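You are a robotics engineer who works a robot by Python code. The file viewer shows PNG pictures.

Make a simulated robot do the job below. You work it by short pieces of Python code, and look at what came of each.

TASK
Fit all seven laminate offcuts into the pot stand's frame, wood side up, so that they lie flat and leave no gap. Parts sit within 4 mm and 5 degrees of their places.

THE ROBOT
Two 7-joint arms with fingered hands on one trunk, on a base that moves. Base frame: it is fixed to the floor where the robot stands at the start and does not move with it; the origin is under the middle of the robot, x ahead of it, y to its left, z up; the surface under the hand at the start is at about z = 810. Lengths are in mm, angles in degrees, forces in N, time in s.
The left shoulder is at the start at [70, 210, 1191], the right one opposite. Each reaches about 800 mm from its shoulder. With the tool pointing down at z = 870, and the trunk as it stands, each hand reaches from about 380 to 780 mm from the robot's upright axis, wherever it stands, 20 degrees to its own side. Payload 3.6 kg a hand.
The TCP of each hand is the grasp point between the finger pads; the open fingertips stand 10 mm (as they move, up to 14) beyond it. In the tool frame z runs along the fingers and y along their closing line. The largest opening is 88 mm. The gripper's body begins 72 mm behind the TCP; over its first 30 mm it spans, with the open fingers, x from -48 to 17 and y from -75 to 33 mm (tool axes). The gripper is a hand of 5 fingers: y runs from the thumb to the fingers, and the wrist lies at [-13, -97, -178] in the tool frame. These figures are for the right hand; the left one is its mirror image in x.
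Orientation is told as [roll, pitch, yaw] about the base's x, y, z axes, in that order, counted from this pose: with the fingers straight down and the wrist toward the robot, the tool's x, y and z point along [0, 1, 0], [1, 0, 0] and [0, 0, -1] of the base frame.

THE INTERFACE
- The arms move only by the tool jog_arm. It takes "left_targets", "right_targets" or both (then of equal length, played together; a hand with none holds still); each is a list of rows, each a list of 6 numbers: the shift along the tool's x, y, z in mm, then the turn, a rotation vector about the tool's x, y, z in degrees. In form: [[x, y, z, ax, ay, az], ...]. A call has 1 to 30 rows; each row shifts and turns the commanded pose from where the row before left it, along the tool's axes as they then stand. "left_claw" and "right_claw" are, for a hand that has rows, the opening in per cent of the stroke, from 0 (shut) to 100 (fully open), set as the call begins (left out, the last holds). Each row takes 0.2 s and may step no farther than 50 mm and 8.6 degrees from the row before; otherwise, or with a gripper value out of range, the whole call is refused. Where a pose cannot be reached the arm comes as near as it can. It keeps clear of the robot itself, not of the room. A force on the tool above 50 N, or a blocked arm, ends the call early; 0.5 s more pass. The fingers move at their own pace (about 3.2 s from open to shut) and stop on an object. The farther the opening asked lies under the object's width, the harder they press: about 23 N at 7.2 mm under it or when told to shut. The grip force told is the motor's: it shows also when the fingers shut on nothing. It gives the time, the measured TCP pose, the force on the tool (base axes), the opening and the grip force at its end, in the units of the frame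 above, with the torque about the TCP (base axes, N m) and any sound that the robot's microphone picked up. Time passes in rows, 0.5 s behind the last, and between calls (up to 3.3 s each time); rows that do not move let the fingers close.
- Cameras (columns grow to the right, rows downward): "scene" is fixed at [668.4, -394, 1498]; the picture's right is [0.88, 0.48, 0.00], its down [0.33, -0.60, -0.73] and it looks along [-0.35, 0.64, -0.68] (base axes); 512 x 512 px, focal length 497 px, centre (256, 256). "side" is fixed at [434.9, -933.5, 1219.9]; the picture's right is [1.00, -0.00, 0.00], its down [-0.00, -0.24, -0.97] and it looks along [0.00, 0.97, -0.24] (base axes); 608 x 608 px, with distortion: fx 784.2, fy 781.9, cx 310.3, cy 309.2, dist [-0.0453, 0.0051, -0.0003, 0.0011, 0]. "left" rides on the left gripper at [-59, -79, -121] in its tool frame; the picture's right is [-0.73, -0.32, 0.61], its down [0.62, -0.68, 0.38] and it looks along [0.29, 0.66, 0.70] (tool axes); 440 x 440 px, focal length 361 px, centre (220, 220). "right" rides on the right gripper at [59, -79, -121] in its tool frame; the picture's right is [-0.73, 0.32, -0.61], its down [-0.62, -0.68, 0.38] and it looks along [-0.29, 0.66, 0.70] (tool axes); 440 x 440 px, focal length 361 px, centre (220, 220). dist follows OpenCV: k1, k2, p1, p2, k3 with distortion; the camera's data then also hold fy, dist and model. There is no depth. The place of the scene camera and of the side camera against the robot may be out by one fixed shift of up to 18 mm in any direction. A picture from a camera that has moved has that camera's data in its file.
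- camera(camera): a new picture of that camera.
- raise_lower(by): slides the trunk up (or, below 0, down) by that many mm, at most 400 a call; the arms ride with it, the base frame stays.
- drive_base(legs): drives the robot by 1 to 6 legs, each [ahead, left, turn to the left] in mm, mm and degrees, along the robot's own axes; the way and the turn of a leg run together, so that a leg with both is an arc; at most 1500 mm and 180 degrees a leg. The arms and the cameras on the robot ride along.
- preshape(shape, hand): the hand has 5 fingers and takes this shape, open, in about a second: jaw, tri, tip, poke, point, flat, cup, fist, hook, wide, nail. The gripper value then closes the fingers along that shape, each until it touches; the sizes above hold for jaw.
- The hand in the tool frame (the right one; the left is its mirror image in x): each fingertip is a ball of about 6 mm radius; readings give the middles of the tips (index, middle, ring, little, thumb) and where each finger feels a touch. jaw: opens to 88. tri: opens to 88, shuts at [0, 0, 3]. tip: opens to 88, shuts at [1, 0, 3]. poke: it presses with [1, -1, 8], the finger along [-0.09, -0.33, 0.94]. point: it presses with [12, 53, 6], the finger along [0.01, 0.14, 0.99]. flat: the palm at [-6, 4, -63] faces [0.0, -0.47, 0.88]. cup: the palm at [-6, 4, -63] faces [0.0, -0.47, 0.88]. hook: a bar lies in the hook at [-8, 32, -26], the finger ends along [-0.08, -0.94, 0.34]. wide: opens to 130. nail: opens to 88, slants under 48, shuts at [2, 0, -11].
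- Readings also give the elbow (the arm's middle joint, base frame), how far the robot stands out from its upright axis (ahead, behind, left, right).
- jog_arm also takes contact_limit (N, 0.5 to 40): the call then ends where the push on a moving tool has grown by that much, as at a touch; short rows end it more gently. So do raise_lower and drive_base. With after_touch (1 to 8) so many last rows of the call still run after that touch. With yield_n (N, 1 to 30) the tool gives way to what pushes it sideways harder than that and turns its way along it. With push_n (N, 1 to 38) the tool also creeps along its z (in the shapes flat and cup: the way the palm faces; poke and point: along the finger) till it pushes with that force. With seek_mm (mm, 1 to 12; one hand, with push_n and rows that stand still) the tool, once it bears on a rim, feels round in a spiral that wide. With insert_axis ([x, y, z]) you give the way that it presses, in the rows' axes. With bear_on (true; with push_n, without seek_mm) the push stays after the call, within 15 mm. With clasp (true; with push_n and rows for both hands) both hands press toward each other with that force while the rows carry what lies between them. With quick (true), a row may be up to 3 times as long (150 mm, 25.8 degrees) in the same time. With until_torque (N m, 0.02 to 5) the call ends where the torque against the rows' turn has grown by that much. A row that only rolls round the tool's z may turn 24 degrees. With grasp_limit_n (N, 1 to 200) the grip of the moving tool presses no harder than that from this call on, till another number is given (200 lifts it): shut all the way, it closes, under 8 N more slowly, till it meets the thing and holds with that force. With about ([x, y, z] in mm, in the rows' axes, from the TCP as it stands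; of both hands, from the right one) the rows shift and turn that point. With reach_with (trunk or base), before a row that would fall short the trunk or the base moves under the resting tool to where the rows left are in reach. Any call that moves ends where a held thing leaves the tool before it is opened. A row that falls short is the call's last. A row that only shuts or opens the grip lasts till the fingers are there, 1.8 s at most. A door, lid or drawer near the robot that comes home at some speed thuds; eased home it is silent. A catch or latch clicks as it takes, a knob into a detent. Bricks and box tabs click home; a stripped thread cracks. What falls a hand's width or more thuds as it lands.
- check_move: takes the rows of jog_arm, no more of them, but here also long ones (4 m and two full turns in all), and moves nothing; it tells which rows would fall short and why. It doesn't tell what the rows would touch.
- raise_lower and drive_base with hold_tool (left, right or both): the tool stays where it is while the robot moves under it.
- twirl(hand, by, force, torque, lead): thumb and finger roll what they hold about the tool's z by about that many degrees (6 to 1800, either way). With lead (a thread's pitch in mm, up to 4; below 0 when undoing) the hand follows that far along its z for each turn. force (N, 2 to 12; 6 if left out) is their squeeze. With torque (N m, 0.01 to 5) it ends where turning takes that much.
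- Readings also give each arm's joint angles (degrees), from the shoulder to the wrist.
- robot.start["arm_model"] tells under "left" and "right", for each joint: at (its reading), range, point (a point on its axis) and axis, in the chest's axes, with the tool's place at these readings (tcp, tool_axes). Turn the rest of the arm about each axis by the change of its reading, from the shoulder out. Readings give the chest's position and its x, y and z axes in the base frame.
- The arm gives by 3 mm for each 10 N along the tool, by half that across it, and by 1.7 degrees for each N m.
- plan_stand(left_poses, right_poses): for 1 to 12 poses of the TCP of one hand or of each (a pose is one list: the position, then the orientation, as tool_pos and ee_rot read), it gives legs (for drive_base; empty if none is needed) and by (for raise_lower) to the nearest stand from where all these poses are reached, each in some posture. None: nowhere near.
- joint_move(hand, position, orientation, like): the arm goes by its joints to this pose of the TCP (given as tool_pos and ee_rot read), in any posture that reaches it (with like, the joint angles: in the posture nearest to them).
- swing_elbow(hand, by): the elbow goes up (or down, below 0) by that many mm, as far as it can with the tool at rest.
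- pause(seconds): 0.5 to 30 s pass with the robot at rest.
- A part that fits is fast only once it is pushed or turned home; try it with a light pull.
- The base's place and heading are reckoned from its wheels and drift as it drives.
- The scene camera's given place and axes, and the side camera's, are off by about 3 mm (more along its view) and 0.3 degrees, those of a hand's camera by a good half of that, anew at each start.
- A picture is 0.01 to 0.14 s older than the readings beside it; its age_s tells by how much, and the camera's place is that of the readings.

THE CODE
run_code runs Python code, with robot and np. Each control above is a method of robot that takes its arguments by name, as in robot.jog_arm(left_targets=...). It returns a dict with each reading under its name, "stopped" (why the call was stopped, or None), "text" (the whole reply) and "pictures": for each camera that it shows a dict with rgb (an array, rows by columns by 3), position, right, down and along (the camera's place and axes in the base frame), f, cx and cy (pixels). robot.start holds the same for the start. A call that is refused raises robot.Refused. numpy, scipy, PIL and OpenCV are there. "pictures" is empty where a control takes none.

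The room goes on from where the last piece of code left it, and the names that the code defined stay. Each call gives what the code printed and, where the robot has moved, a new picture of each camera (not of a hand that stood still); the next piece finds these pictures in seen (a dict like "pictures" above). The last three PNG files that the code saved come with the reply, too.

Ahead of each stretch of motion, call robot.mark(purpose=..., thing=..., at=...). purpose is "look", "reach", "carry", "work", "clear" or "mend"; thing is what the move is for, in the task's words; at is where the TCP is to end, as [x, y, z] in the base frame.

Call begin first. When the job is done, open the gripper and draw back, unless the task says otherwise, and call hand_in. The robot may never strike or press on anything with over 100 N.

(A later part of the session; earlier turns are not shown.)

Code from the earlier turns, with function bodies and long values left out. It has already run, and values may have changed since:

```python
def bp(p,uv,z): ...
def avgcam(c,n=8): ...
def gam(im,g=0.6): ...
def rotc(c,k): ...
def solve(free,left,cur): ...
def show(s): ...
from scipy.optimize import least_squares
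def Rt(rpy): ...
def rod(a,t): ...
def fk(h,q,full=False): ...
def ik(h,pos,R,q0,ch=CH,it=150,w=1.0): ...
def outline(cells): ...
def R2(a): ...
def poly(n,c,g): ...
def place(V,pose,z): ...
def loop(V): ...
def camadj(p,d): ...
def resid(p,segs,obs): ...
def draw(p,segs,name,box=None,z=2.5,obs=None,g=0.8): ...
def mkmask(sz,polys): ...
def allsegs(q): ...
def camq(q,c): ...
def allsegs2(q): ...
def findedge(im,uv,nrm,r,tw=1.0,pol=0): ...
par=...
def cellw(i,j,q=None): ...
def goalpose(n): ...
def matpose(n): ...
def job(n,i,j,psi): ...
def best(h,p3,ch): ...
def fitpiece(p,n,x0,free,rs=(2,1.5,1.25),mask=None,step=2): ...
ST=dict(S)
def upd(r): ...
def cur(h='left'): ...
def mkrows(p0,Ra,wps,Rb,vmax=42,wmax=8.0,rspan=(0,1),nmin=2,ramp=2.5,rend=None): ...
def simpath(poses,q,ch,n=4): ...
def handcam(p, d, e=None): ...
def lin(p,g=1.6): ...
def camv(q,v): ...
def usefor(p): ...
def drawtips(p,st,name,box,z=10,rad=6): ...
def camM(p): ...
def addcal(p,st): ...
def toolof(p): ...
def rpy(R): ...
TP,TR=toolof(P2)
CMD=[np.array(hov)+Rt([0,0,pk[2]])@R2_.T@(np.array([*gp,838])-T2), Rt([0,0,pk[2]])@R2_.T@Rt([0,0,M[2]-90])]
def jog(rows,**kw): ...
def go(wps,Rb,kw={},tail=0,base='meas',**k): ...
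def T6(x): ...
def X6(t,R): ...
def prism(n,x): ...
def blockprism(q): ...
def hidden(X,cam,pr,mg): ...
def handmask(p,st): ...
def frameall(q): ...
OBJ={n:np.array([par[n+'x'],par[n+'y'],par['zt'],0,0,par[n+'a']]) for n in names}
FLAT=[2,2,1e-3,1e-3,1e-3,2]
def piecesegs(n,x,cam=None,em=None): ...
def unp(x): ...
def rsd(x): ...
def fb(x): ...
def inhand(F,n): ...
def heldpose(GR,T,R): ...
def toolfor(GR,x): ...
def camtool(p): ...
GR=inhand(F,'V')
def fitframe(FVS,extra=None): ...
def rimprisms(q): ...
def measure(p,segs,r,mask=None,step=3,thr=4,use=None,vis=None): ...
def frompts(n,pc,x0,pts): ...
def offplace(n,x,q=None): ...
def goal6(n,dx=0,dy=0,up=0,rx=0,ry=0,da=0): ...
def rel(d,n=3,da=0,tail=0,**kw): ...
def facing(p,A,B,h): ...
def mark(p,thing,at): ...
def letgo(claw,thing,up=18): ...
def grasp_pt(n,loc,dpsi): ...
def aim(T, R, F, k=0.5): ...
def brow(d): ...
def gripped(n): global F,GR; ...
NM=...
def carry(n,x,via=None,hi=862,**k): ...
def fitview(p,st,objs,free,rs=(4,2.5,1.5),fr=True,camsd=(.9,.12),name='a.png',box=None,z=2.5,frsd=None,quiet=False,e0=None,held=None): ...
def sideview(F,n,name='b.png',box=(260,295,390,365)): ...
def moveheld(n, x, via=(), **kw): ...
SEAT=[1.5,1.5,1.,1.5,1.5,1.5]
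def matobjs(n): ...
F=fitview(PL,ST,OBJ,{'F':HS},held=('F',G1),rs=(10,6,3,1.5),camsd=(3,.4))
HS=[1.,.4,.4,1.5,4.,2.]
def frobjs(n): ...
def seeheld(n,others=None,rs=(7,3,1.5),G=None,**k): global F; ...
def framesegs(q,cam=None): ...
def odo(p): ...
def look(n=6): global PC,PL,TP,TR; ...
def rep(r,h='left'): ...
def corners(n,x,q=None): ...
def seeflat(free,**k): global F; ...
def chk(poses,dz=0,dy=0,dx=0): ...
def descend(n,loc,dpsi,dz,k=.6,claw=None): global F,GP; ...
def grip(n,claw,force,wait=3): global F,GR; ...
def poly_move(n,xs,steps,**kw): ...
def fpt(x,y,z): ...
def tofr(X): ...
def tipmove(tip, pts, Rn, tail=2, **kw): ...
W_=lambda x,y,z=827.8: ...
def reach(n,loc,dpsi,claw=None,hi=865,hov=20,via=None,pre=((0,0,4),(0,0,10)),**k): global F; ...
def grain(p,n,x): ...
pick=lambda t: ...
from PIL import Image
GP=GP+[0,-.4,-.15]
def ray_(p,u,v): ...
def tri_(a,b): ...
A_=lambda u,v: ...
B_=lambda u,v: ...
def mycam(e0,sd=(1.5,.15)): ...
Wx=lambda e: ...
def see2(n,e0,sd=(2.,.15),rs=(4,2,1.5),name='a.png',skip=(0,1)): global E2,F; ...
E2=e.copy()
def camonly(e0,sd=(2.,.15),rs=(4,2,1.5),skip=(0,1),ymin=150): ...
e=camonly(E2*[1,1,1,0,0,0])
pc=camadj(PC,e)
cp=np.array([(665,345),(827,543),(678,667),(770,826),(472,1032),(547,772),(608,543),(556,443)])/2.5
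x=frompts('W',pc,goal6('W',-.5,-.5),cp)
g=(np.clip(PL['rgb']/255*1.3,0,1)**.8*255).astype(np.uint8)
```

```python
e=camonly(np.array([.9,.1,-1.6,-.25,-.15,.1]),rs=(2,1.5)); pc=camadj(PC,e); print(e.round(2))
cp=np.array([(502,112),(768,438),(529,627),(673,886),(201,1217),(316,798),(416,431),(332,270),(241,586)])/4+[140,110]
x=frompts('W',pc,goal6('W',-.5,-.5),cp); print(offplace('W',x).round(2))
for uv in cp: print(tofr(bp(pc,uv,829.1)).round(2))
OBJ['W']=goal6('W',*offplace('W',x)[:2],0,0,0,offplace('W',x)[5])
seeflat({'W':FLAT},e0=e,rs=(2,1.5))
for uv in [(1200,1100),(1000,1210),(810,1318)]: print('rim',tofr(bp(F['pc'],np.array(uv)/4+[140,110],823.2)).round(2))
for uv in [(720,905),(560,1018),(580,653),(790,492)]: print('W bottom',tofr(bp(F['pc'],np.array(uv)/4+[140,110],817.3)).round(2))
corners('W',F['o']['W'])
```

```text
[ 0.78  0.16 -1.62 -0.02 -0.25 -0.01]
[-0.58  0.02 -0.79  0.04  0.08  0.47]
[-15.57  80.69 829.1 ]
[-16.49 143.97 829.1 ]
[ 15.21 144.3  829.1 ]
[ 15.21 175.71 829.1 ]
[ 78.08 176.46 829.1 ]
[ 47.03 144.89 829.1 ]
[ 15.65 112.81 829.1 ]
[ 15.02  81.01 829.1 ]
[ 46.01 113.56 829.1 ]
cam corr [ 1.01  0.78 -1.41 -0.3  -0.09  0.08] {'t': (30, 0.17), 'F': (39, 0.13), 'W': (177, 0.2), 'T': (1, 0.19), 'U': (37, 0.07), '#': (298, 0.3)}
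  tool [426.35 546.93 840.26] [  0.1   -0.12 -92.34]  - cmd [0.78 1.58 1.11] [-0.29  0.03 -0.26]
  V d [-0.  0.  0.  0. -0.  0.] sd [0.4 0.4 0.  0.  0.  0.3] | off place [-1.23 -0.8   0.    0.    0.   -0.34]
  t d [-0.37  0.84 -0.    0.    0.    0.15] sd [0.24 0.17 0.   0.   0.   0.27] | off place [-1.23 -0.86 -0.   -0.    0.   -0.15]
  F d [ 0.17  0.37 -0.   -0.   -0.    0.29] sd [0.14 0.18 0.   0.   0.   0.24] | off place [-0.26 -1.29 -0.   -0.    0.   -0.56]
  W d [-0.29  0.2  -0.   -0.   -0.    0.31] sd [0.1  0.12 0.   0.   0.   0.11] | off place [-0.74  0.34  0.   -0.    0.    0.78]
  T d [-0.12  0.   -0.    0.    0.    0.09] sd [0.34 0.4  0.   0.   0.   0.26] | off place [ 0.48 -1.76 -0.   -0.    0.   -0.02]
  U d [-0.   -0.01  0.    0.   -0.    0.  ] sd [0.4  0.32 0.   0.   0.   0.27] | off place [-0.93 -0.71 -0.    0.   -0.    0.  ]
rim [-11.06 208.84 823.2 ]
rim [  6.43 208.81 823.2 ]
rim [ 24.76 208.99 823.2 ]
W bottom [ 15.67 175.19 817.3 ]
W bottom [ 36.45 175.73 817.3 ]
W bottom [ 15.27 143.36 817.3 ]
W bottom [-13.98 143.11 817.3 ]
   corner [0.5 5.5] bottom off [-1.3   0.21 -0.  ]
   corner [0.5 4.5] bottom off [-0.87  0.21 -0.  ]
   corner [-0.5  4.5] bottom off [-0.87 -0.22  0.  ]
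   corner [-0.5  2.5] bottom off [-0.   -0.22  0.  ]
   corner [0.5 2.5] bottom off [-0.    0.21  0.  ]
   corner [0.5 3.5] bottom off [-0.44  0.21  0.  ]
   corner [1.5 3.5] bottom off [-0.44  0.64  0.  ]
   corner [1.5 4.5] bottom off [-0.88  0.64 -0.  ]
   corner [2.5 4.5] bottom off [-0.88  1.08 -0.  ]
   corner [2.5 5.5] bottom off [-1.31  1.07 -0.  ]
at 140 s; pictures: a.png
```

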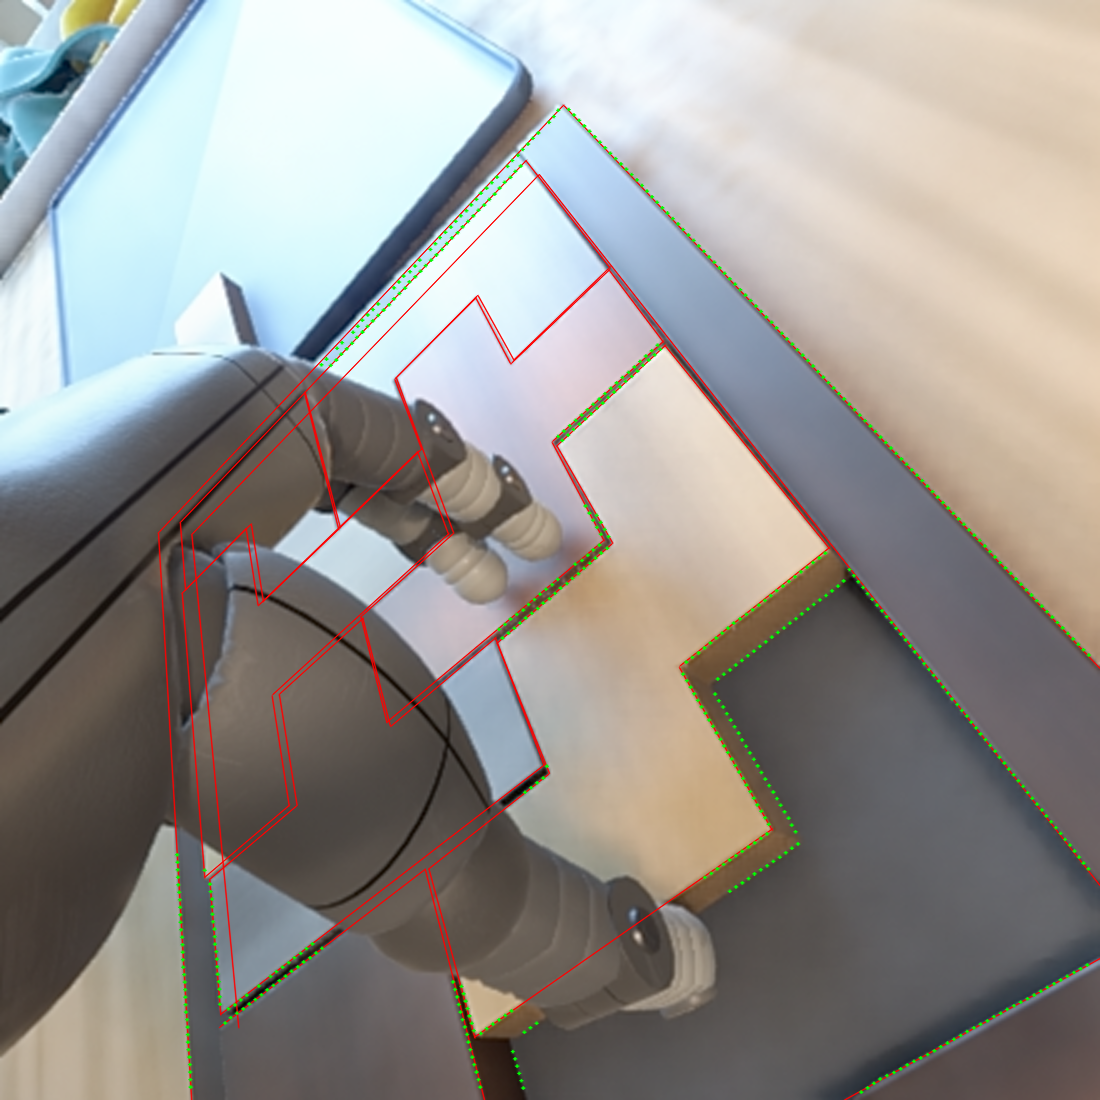

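```python
OBJ['W']=goal6('W',-.68,.2,0,0,0,.65); OBJ['t']=goal6('t',-.9,-1.2,0,0,0,-.2); OBJ['F']=goal6('F',-.3,-1.3,0,0,0,-.55)
r=reach('L',(33.5,32),-90,claw=50,hi=864,hov=22)
print(OBJ['L'].round(2), ST['left_fingertips'])
```

```text
11 every row is in reach
t 144.1 stopped: None {'ft_force': [-1.0, -0.4, -0.5], 'moment': [0.03, 0.0, -0.01], 'opening': 43.2, 'gripper_force': 0.1, 'joint angles': [76.3, 31.9, -118.9, 57.8, -32.1, 46.4, 84.2]} {}
cam-cmd [-2.06 -0.48  2.24] [-0.24  0.31 -0.2 ]
cam corr [ 0.17  0.08  0.31 -0.04 -0.01  0.  ] {'L': (129, 0.14)}
  tool [538.28 300.07 849.4 ] [ -0.23   0.27 -89.25]  - cmd [-1.86 -0.47  2.61] [-0.23  0.27 -0.19]
  L d [-0.68 -0.31 -0.    0.   -0.    0.38] sd [1.44 1.39 0.   0.   0.   0.31] [506.51 267.68 824.79   0.    -0.     1.33]
[506.51 267.68 824.79   0.    -0.     1.33] [[-7.2, 27.9, 4.7], [7.0, 28.2, 2.4], [21.1, -5.9, -47.0], [31.8, -6.9, -52.3], [-0.1, -28.1, 3.0]]
at 144 s; pictures: scene, left, side, a.png
```

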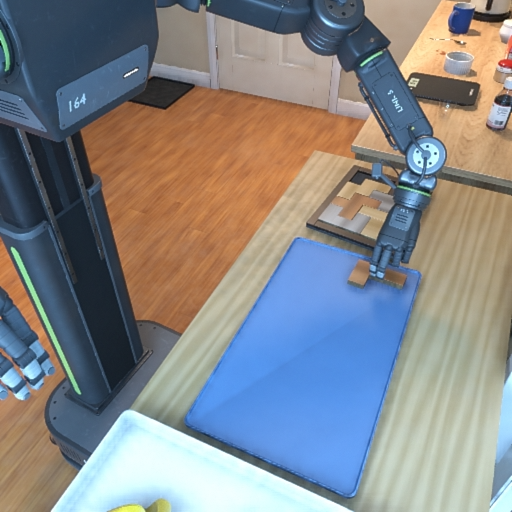

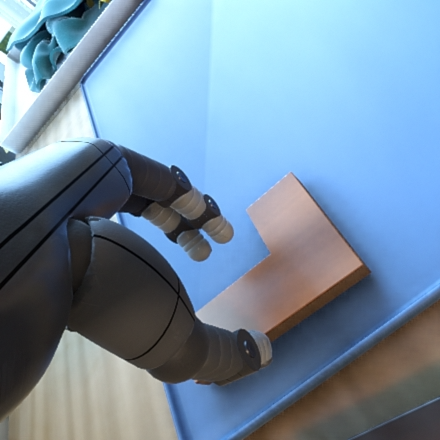

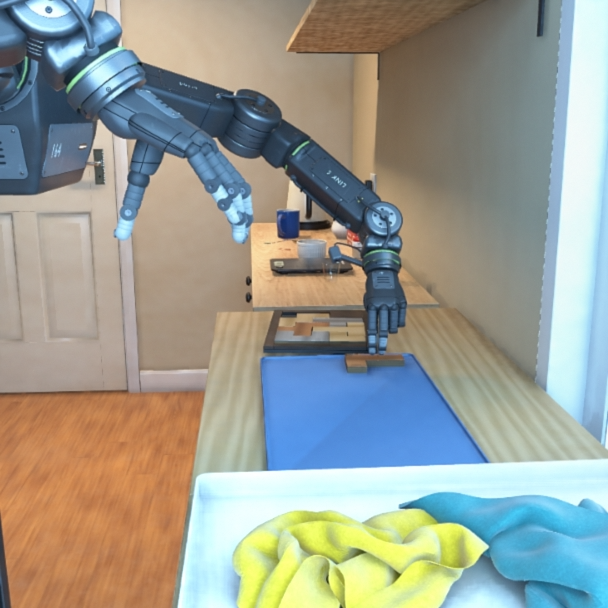

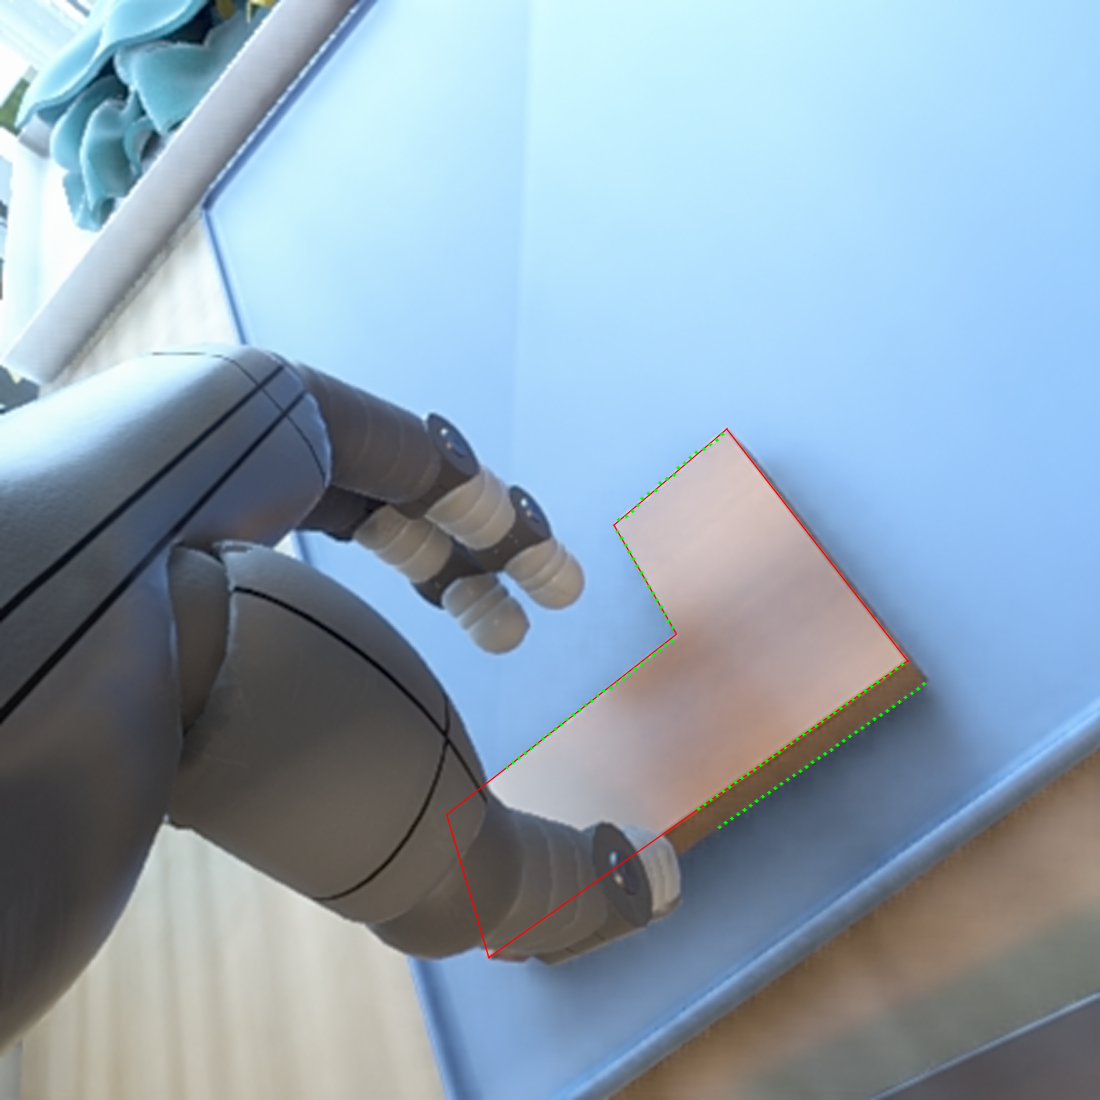

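```python
lip=bp(F['pc'],np.array([720,965])/2.5,815); print(lip); assert lip[1]>340
descend('L',(33.3,32),-90,0.0,k=.42)
```

```text
[545.99058576 336.68484911 815.        ]
Traceback (most recent call last):
  File "code90", line 1, in <module>
    lip=bp(F['pc'],np.array([720,965])/2.5,815); print(lip); assert lip[1]>340
                                                                    ^^^^^^^^^^
AssertionError
at 144 s; pictures: none, as the robot has not moved
```

```python
descend('L',(33.3,31.6),-90,0.0,k=.42,claw=45)
```

```text
5 rows; aim [539.85 300.24 823.69] [  0.1   -0.12 -88.59]
t 145.4 stopped: None {'ft_force': [0.8, -0.9, -0.1], 'moment': [-0.01, 0.02, -0.01], 'opening': 38.6, 'gripper_force': 0.1, 'joint angles': [72.1, 29.7, -117.1, 52.2, -31.0, 46.7, 81.0]} {}
cam-cmd [-0.9   1.33  1.41] [-0.07  0.21 -0.23]
cam corr [ 0.02 -0.78 -0.39  0.1  -0.11  0.  ] {'L': (154, 0.15)}
  tool [539.21 301.01 824.69] [  0.14   0.19 -88.81]  - cmd [-0.64  0.76  1.  ] [ 0.05  0.31 -0.22]
  L d [-0.    0.07  0.   -0.    0.   -0.03] sd [0.38 0.38 0.   0.   0.   0.2 ] [506.5  267.75 824.79  -0.     0.     1.3 ]
miss [-0.14 -0.96  0.09]
at 145 s; pictures: scene, left, side, a.png
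```

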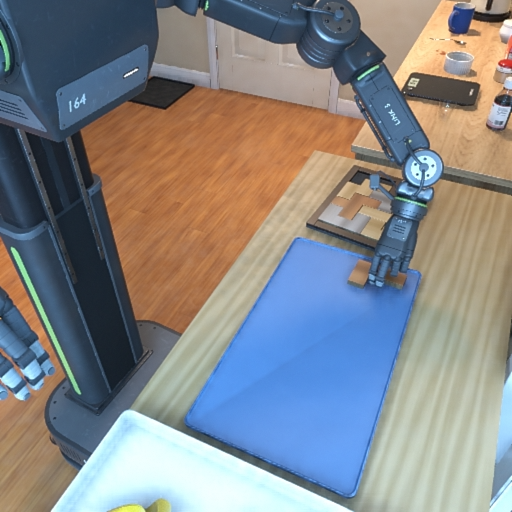

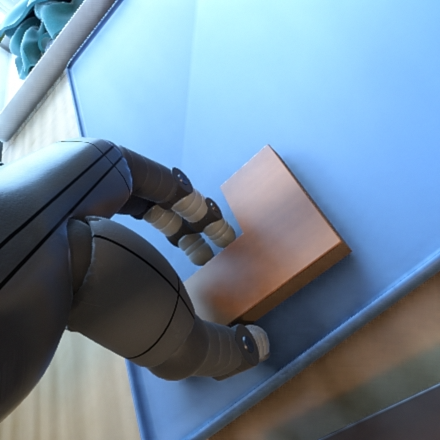

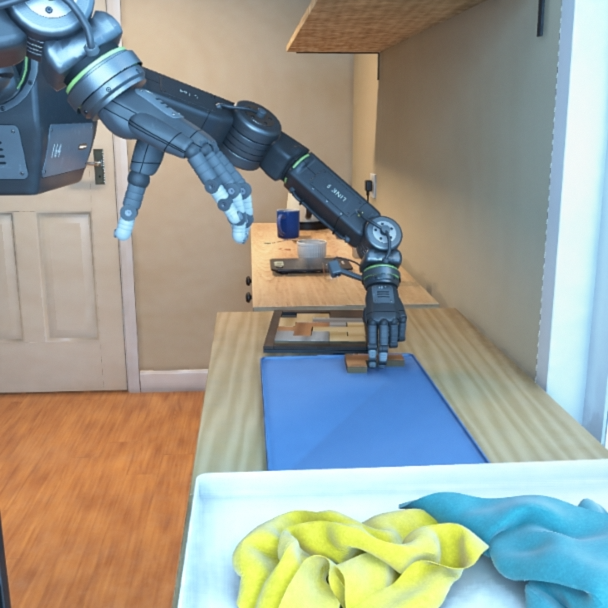

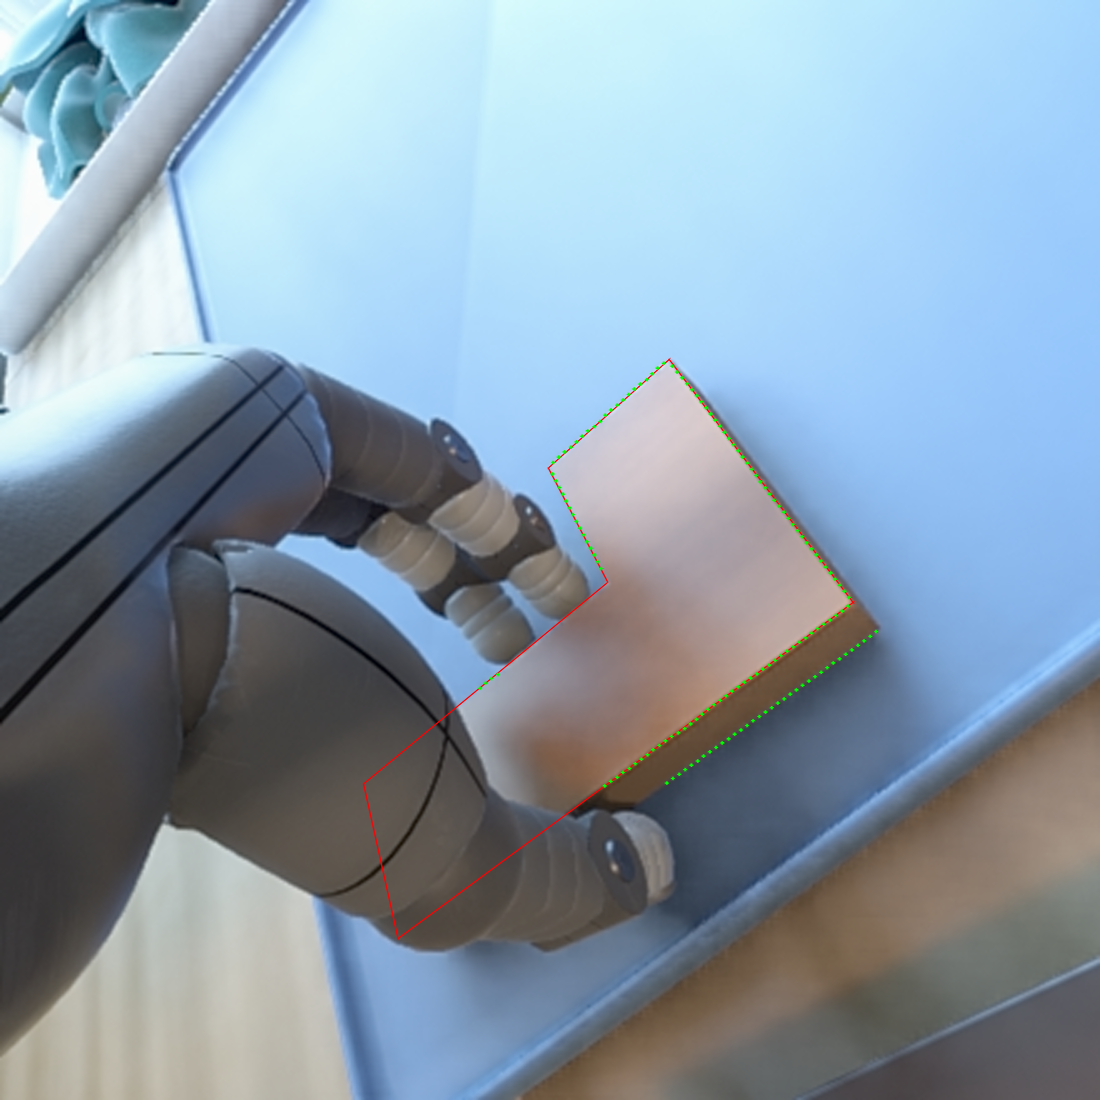

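```python
GP=GP+[0,.4,-.2]
grip('L',22,10,wait=4); print(ST['left_fingertips'])
```

```text
t 147.3 stopped: None {'ft_force': [-1.5, -2.1, 0.8], 'mean force': [-0.08, -0.03, 0.78], 'moment': [-0.03, 0.01, 0.03], 'opening': 25.5, 'gripper_force': 10.4, 'touch': [[-7.6, 14.9, 4.6], [6.9, 14.7, 3.0], None, None, [-0.2, -16.0, 1.6]], 'joint angles': [71.9, 29.5, -117.1, 51.9, -31.0, 46.7, 80.9]} {}
cam-cmd [-0.98 -1.09 -0.97] [-0.14  0.12 -0.12]
cam corr [ 0.1   0.41  1.03  0.02 -0.15  0.02] {'L': (143, 0.16)}
  tool [539.2  299.17 823.81] [  0.11   0.02 -88.69]  - cmd [-0.53 -0.62  0.2 ] [ 0.01  0.14 -0.1 ]
  L d [-0.23 -0.98 -0.   -0.    0.   -0.75] sd [1.15 1.11 0.   0.   0.   0.28] [506.27 266.7  824.79  -0.     0.     0.58]
in hand [-33.66  31.7   -1.05 179.98  -0.11   0.73]
cam corr [-0. -0.  0. -0. -0. -0.] {'L': (143, 0.12)}
  tool [538.75 298.7  822.64] [ -0.05   0.01 -88.71]  - cmd [-0.98 -1.09 -0.97] [-0.14  0.12 -0.12]
  L d [-0.01 -0.02  0.1   0.08 -0.68  0.24] sd [0.1  0.21 0.3  0.26 0.39 0.22] [505.72 266.41 823.96   0.06   0.83   0.32]
[[-7.6, 18.7, 3.9], [6.4, 19.1, 2.8], [20.9, -6.1, -53.9], [30.2, -5.9, -57.8], [0.1, -20.4, 1.6]]
at 147 s; pictures: scene, left, side, a.png
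```

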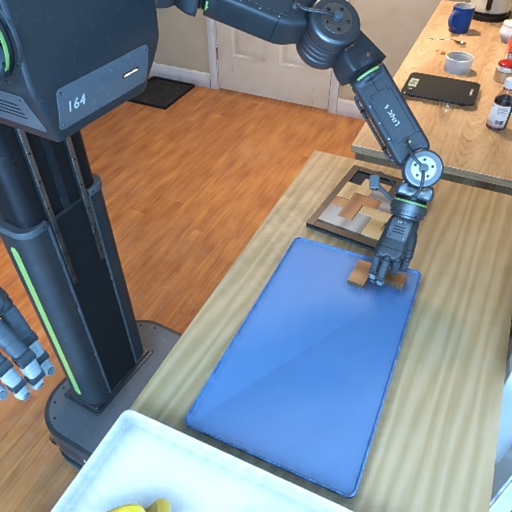

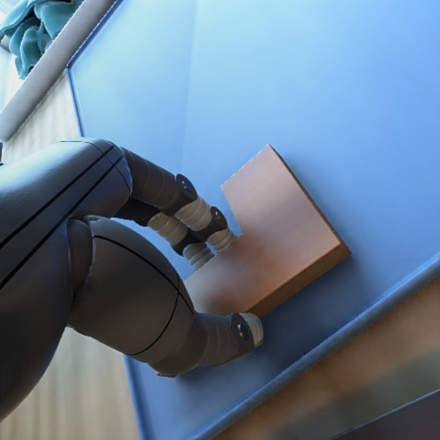

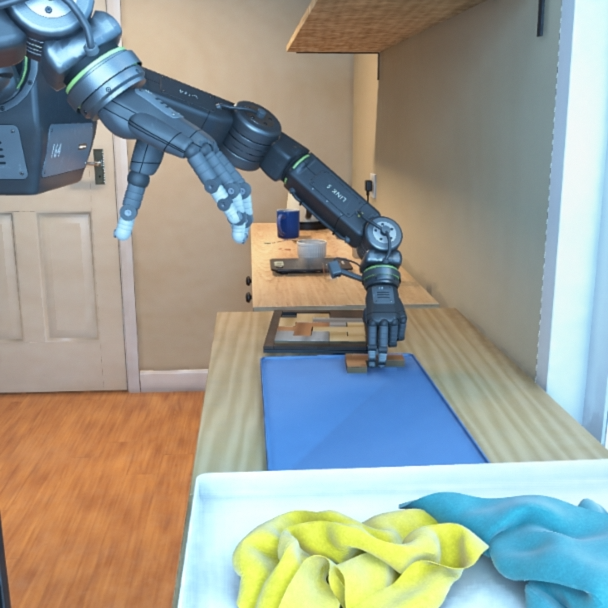

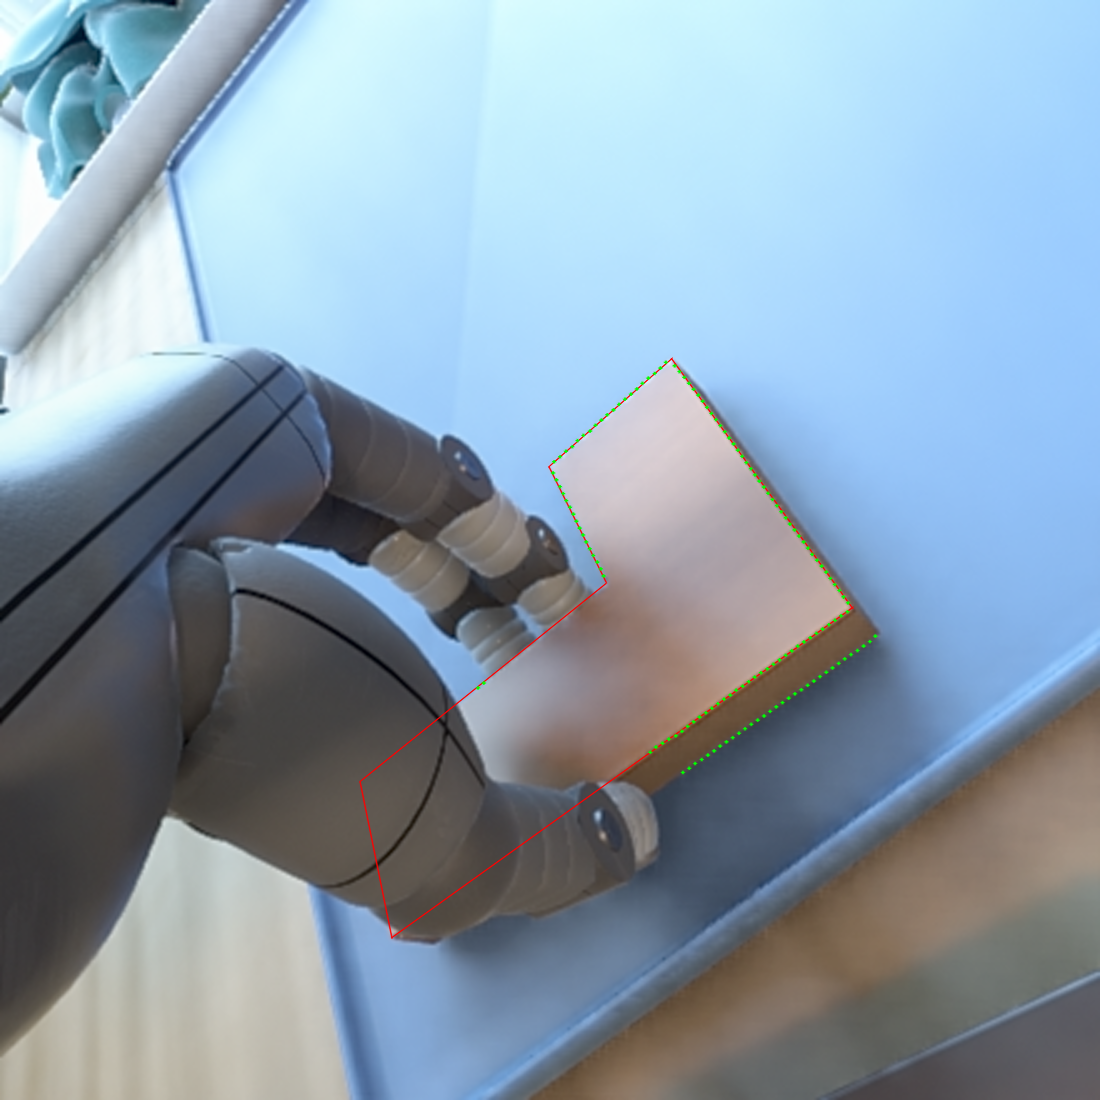

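```python
T,R=toolfor(GR,goal6('L',-2,1.5,19)); print(T,rpy(R))
hi=860
for ex in [(0,0,-12),(0,5,-14),(0,15,-14),(0,30,-14)]:
    rows=[brow([0,0,d]) for d in(2,4.5,7.5)]; p=CMD[0]+[0,0,14]; u=(T-p)*[1,1,0]; u/=np.linalg.norm(u)
    w=[np.r_[(p+u*15)[:2],hi]]+[np.r_[(T-u*20)[:2],hi],T]
    rows+=mkrows(p,CMD[1],w,R,rspan=(.03,.96),vmax=35,wmax=8.35,ramp=2,rend=4)
    print(ex,len(rows),robot.check_move(left_targets=rows+[[*map(float,R.T@np.array(ex,float)),0,0,0]])['text'].split('\n')[0])
q=np.array(ST['left_joint angles']); ch=np.array(ST['chest position'])
_=simpath([(539,299,824,-89),(530,320,860,-89),(430,580,860,-92),(427,595,838,-92)],q,ch,n=2)
```

```text
[425.5143434  595.90681136 847.1221481 ] [  0.10765135   0.02164076 -91.21469881]
(0, 0, -12) 15 every row is in reach
(0, 5, -14) 15 every row is in reach
(0, 15, -14) 15 every row is in reach
(0, 30, -14) 15 left hand would fall short: row 16 (row 16: joint 6 at its end (1 is at the shoulder); short by 7.0 mm and 0.0 degrees; the last pose is in reach with the trunk moved by -150.0 mm; with reach_with the robot looks for a place from which the rows are in reach)
[539. 299. 824. -89.] [  69.   30. -110.   51.  -38.   49.   83.] 0.0 32 elbow [ 317.  460. 1168.]
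[534. 310. 842. -89.] [  70.   34. -107.   56.  -43.   50.   87.] 0.0 31 elbow [ 310.  480. 1177.]
[530. 320. 860. -89.] [  71.   38. -106.   61.  -46.   50.   90.] 0.0 31 elbow [ 303.  498. 1188.]
[480. 450. 860. -90.] [  69.   54. -105.   63.  -42.   58.   75.] 0.0 23 elbow [ 249.  560. 1199.]
[430. 580. 860. -92.] [  68.   59. -110.   47.  -32.   72.   54.] 0.0 9 elbow [ 223.  580. 1201.]
[428. 588. 849. -92.] [  66.   57. -113.   42.  -29.   73.   50.] 0.0 8 elbow [ 230.  572. 1192.]
[427. 595. 838. -92.] [  64.   54. -113.   35.  -26.   75.   47.] 0.0 6 elbow [ 237.  562. 1179.]
at 147 s; pictures: scene, side
```

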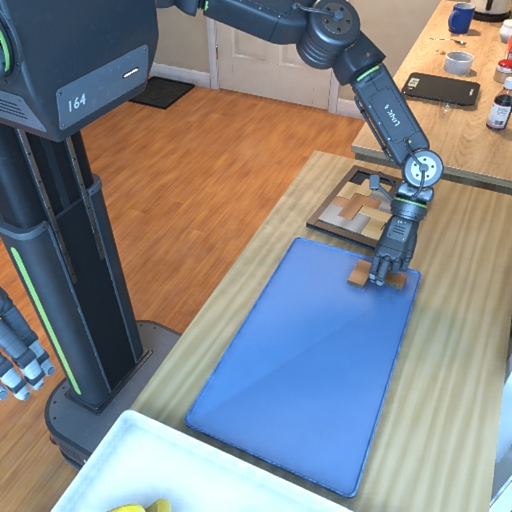

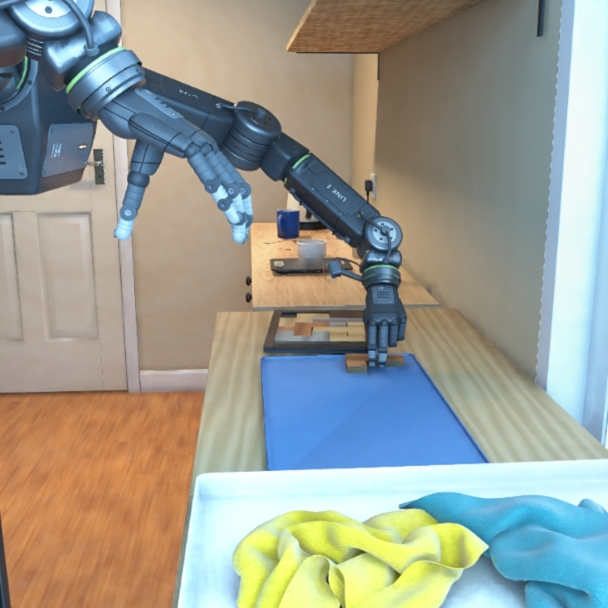

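```python
r=carry('L',goal6('L',-2.8,1.2,20,2.0),hi=860,vmax=30,rend=4)
def e_from_cmd(d):
    # camera correction that would put the tool at the command plus the expected tracking error d
    return np.r_[CMD[0]+np.array(d)-TP,0,0,0]
Image.fromarray(np.clip(PL['rgb'],0,255).astype(np.uint8)).resize((1320,1320),Image.BICUBIC).save('b.png')
see2('L',e_from_cmd((-.8,.5,1.0)),rs=(4,2,1.5),skip=(0,1)); corners('L',F['o']['L']); print(ST['left_fingertips'])
```

```text
16 every row is in reach
t 151.8 stopped: None {'ft_force': [-0.2, -0.1, -0.2], 'moment': [0.01, -0.02, 0.01], 'opening': 25.8, 'gripper_force': 10.6, 'touch': [[-7.4, 15.0, 3.8], [7.6, 15.1, 2.6], None, None, [0.3, -16.7, 2.1]], 'joint angles': [70.2, 59.5, -117.0, 47.2, -29.2, 69.2, 51.7]} {}
cam-cmd [0.28 0.25 0.55] [-0.02  0.21 -0.07]
{2: (1, -0.38, 0.0), 3: (33, 0.82, 0.57), 4: (52, -0.05, 0.23), 5: (29, -0.05, 0.16), 6: (101, 0.31, 0.95), 7: (93, 0.1, 0.59)}
e [ 2.14  0.64  2.27  0.22  0.15 -0.11] off [-0.86  2.6  21.74  2.75 -1.32  1.07] tool-cmd [1.93 1.24 2.38] [-0.17  0.42 -0.19] in hand [ -33.03   32.2     0.31 -179.67    1.34   -0.54]
   corner [-0.5  4.5] bottom off [ 0.17  2.52 18.97]
   corner [0.5 4.5] bottom off [ 0.16  3.09 19.65]
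   corner [0.5 5.5] bottom off [-0.45  3.05 21.21]
   corner [2.5 5.5] bottom off [-0.48  4.2  22.6 ]
   corner [2.5 6.5] bottom off [-1.08  4.16 24.13]
   corner [-0.5  6.5] bottom off [-1.04  2.43 22.05]
[[-6.7, 17.5, 3.7], [8.2, 18.6, 2.7], [20.7, -4.1, -54.5], [31.0, -4.6, -58.7], [0.1, -20.4, 1.6]]
at 152 s; pictures: scene, left, side, b.png, a.png
```

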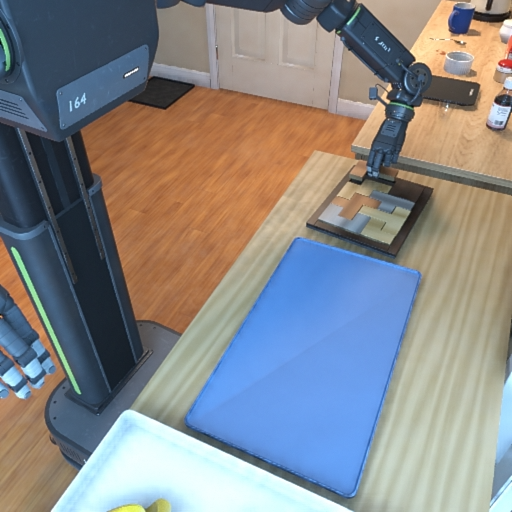

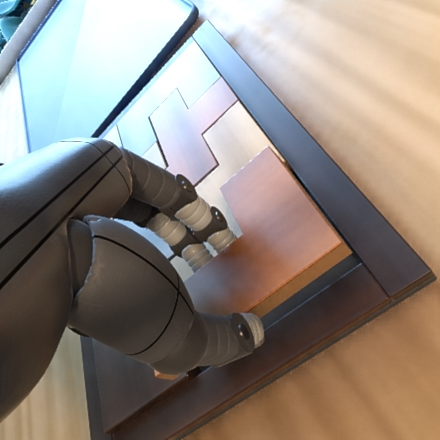

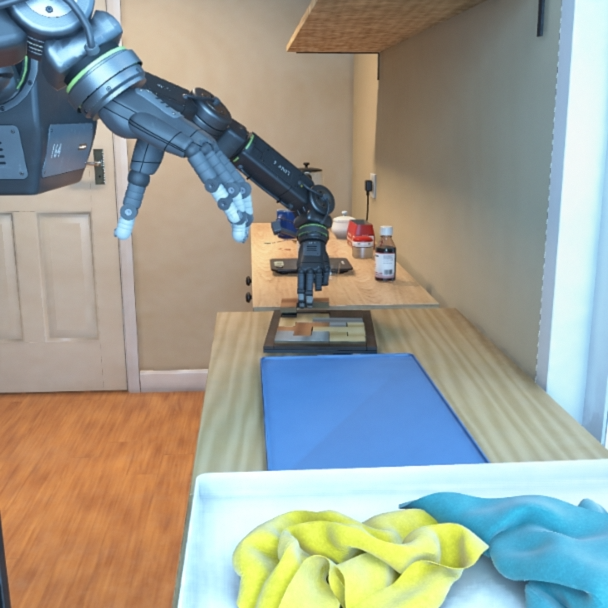

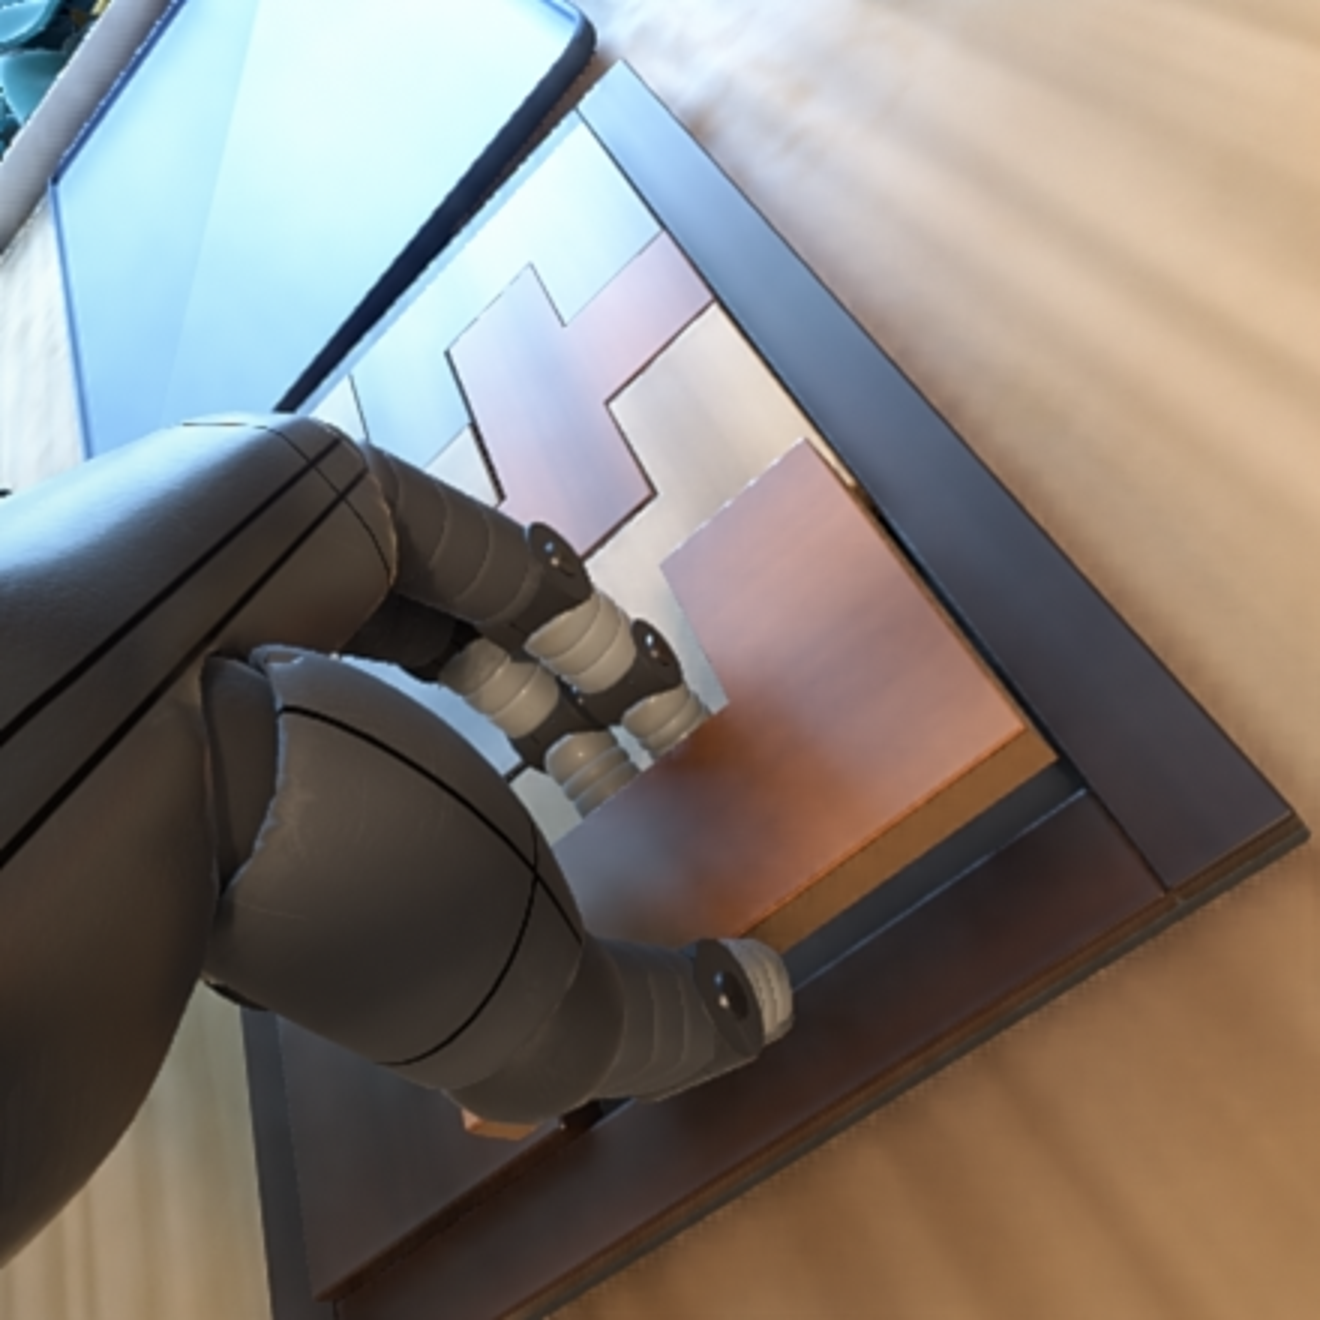

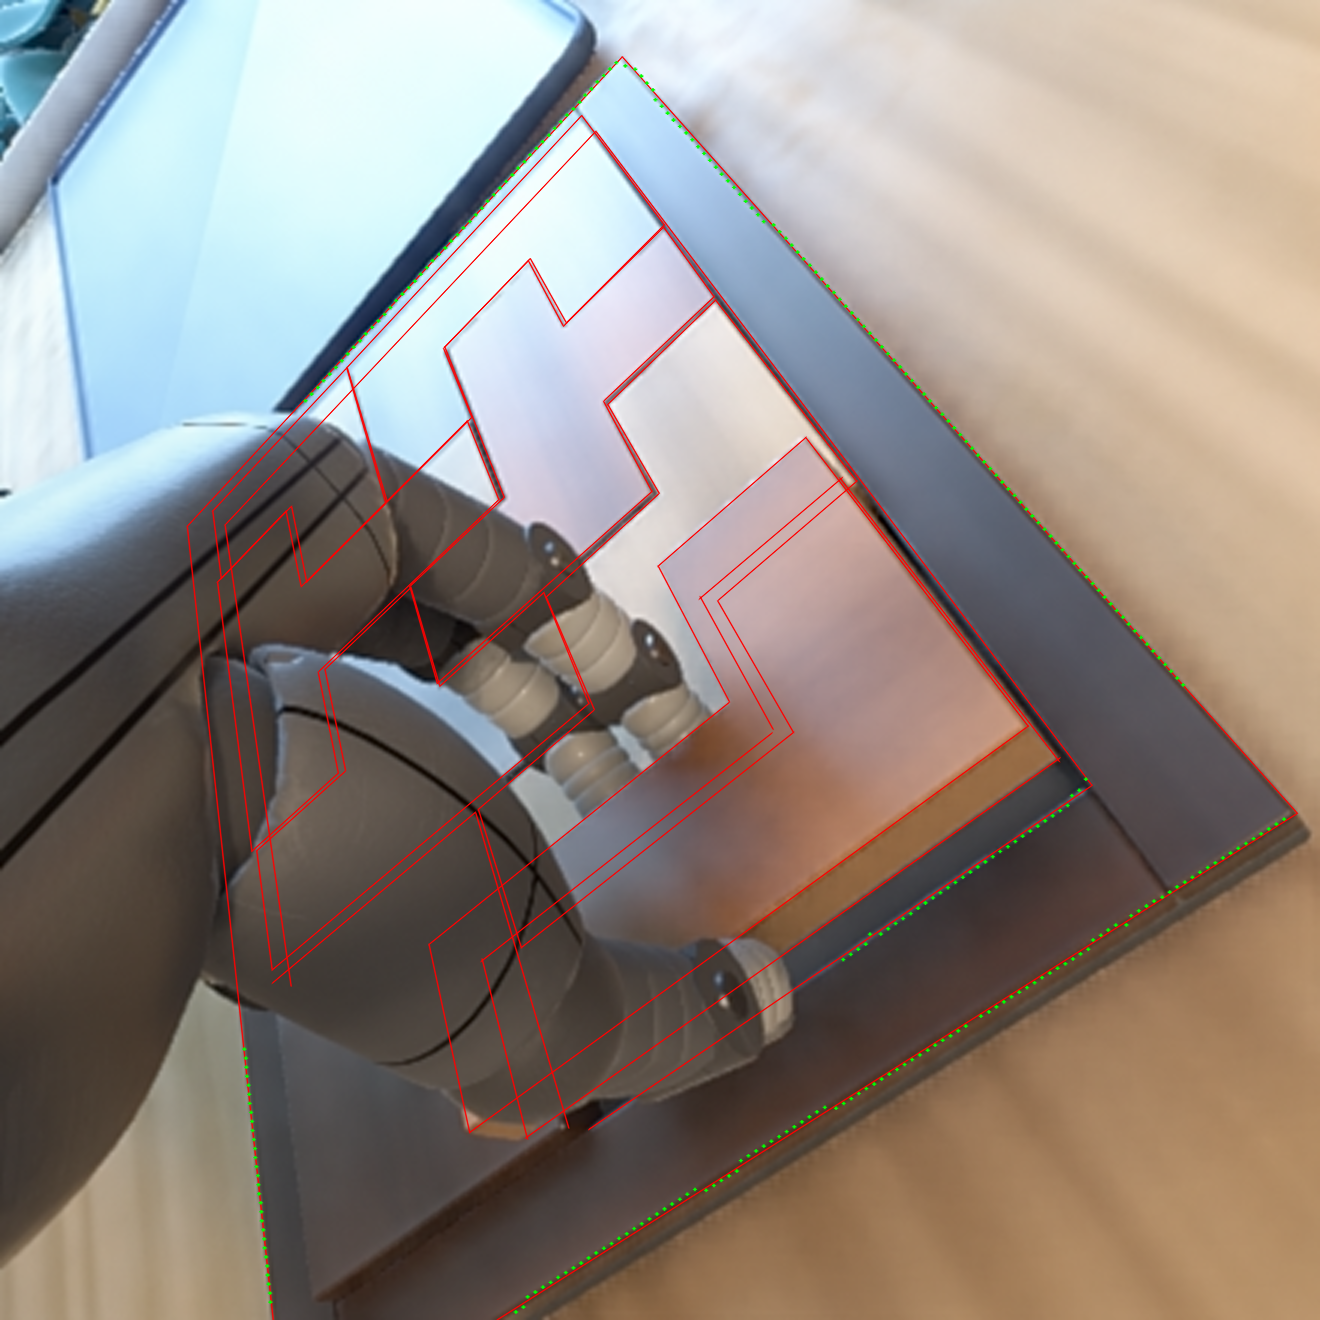

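```python
look(16)
g=(np.clip(PL['rgb']/255*1.5,0,1)**.7*255).astype(np.uint8)
Image.fromarray(g).crop((210,130,440,320)).resize((1380,1140),Image.BICUBIC).save('a.png')
g=(np.clip(PL['rgb']/255*2.2,0,1)**.65*255).astype(np.uint8)
Image.fromarray(g).crop((70,300,290,440)).resize((1320,840),Image.BICUBIC).save('b.png')
print(X6(*GR).round(2), HS)
```

```text
[-33.66  31.7   -1.05 179.98  -0.11   0.73] [1.0, 0.4, 0.4, 1.5, 4.0, 2.0]
at 152 s; pictures: a.png, b.png
```

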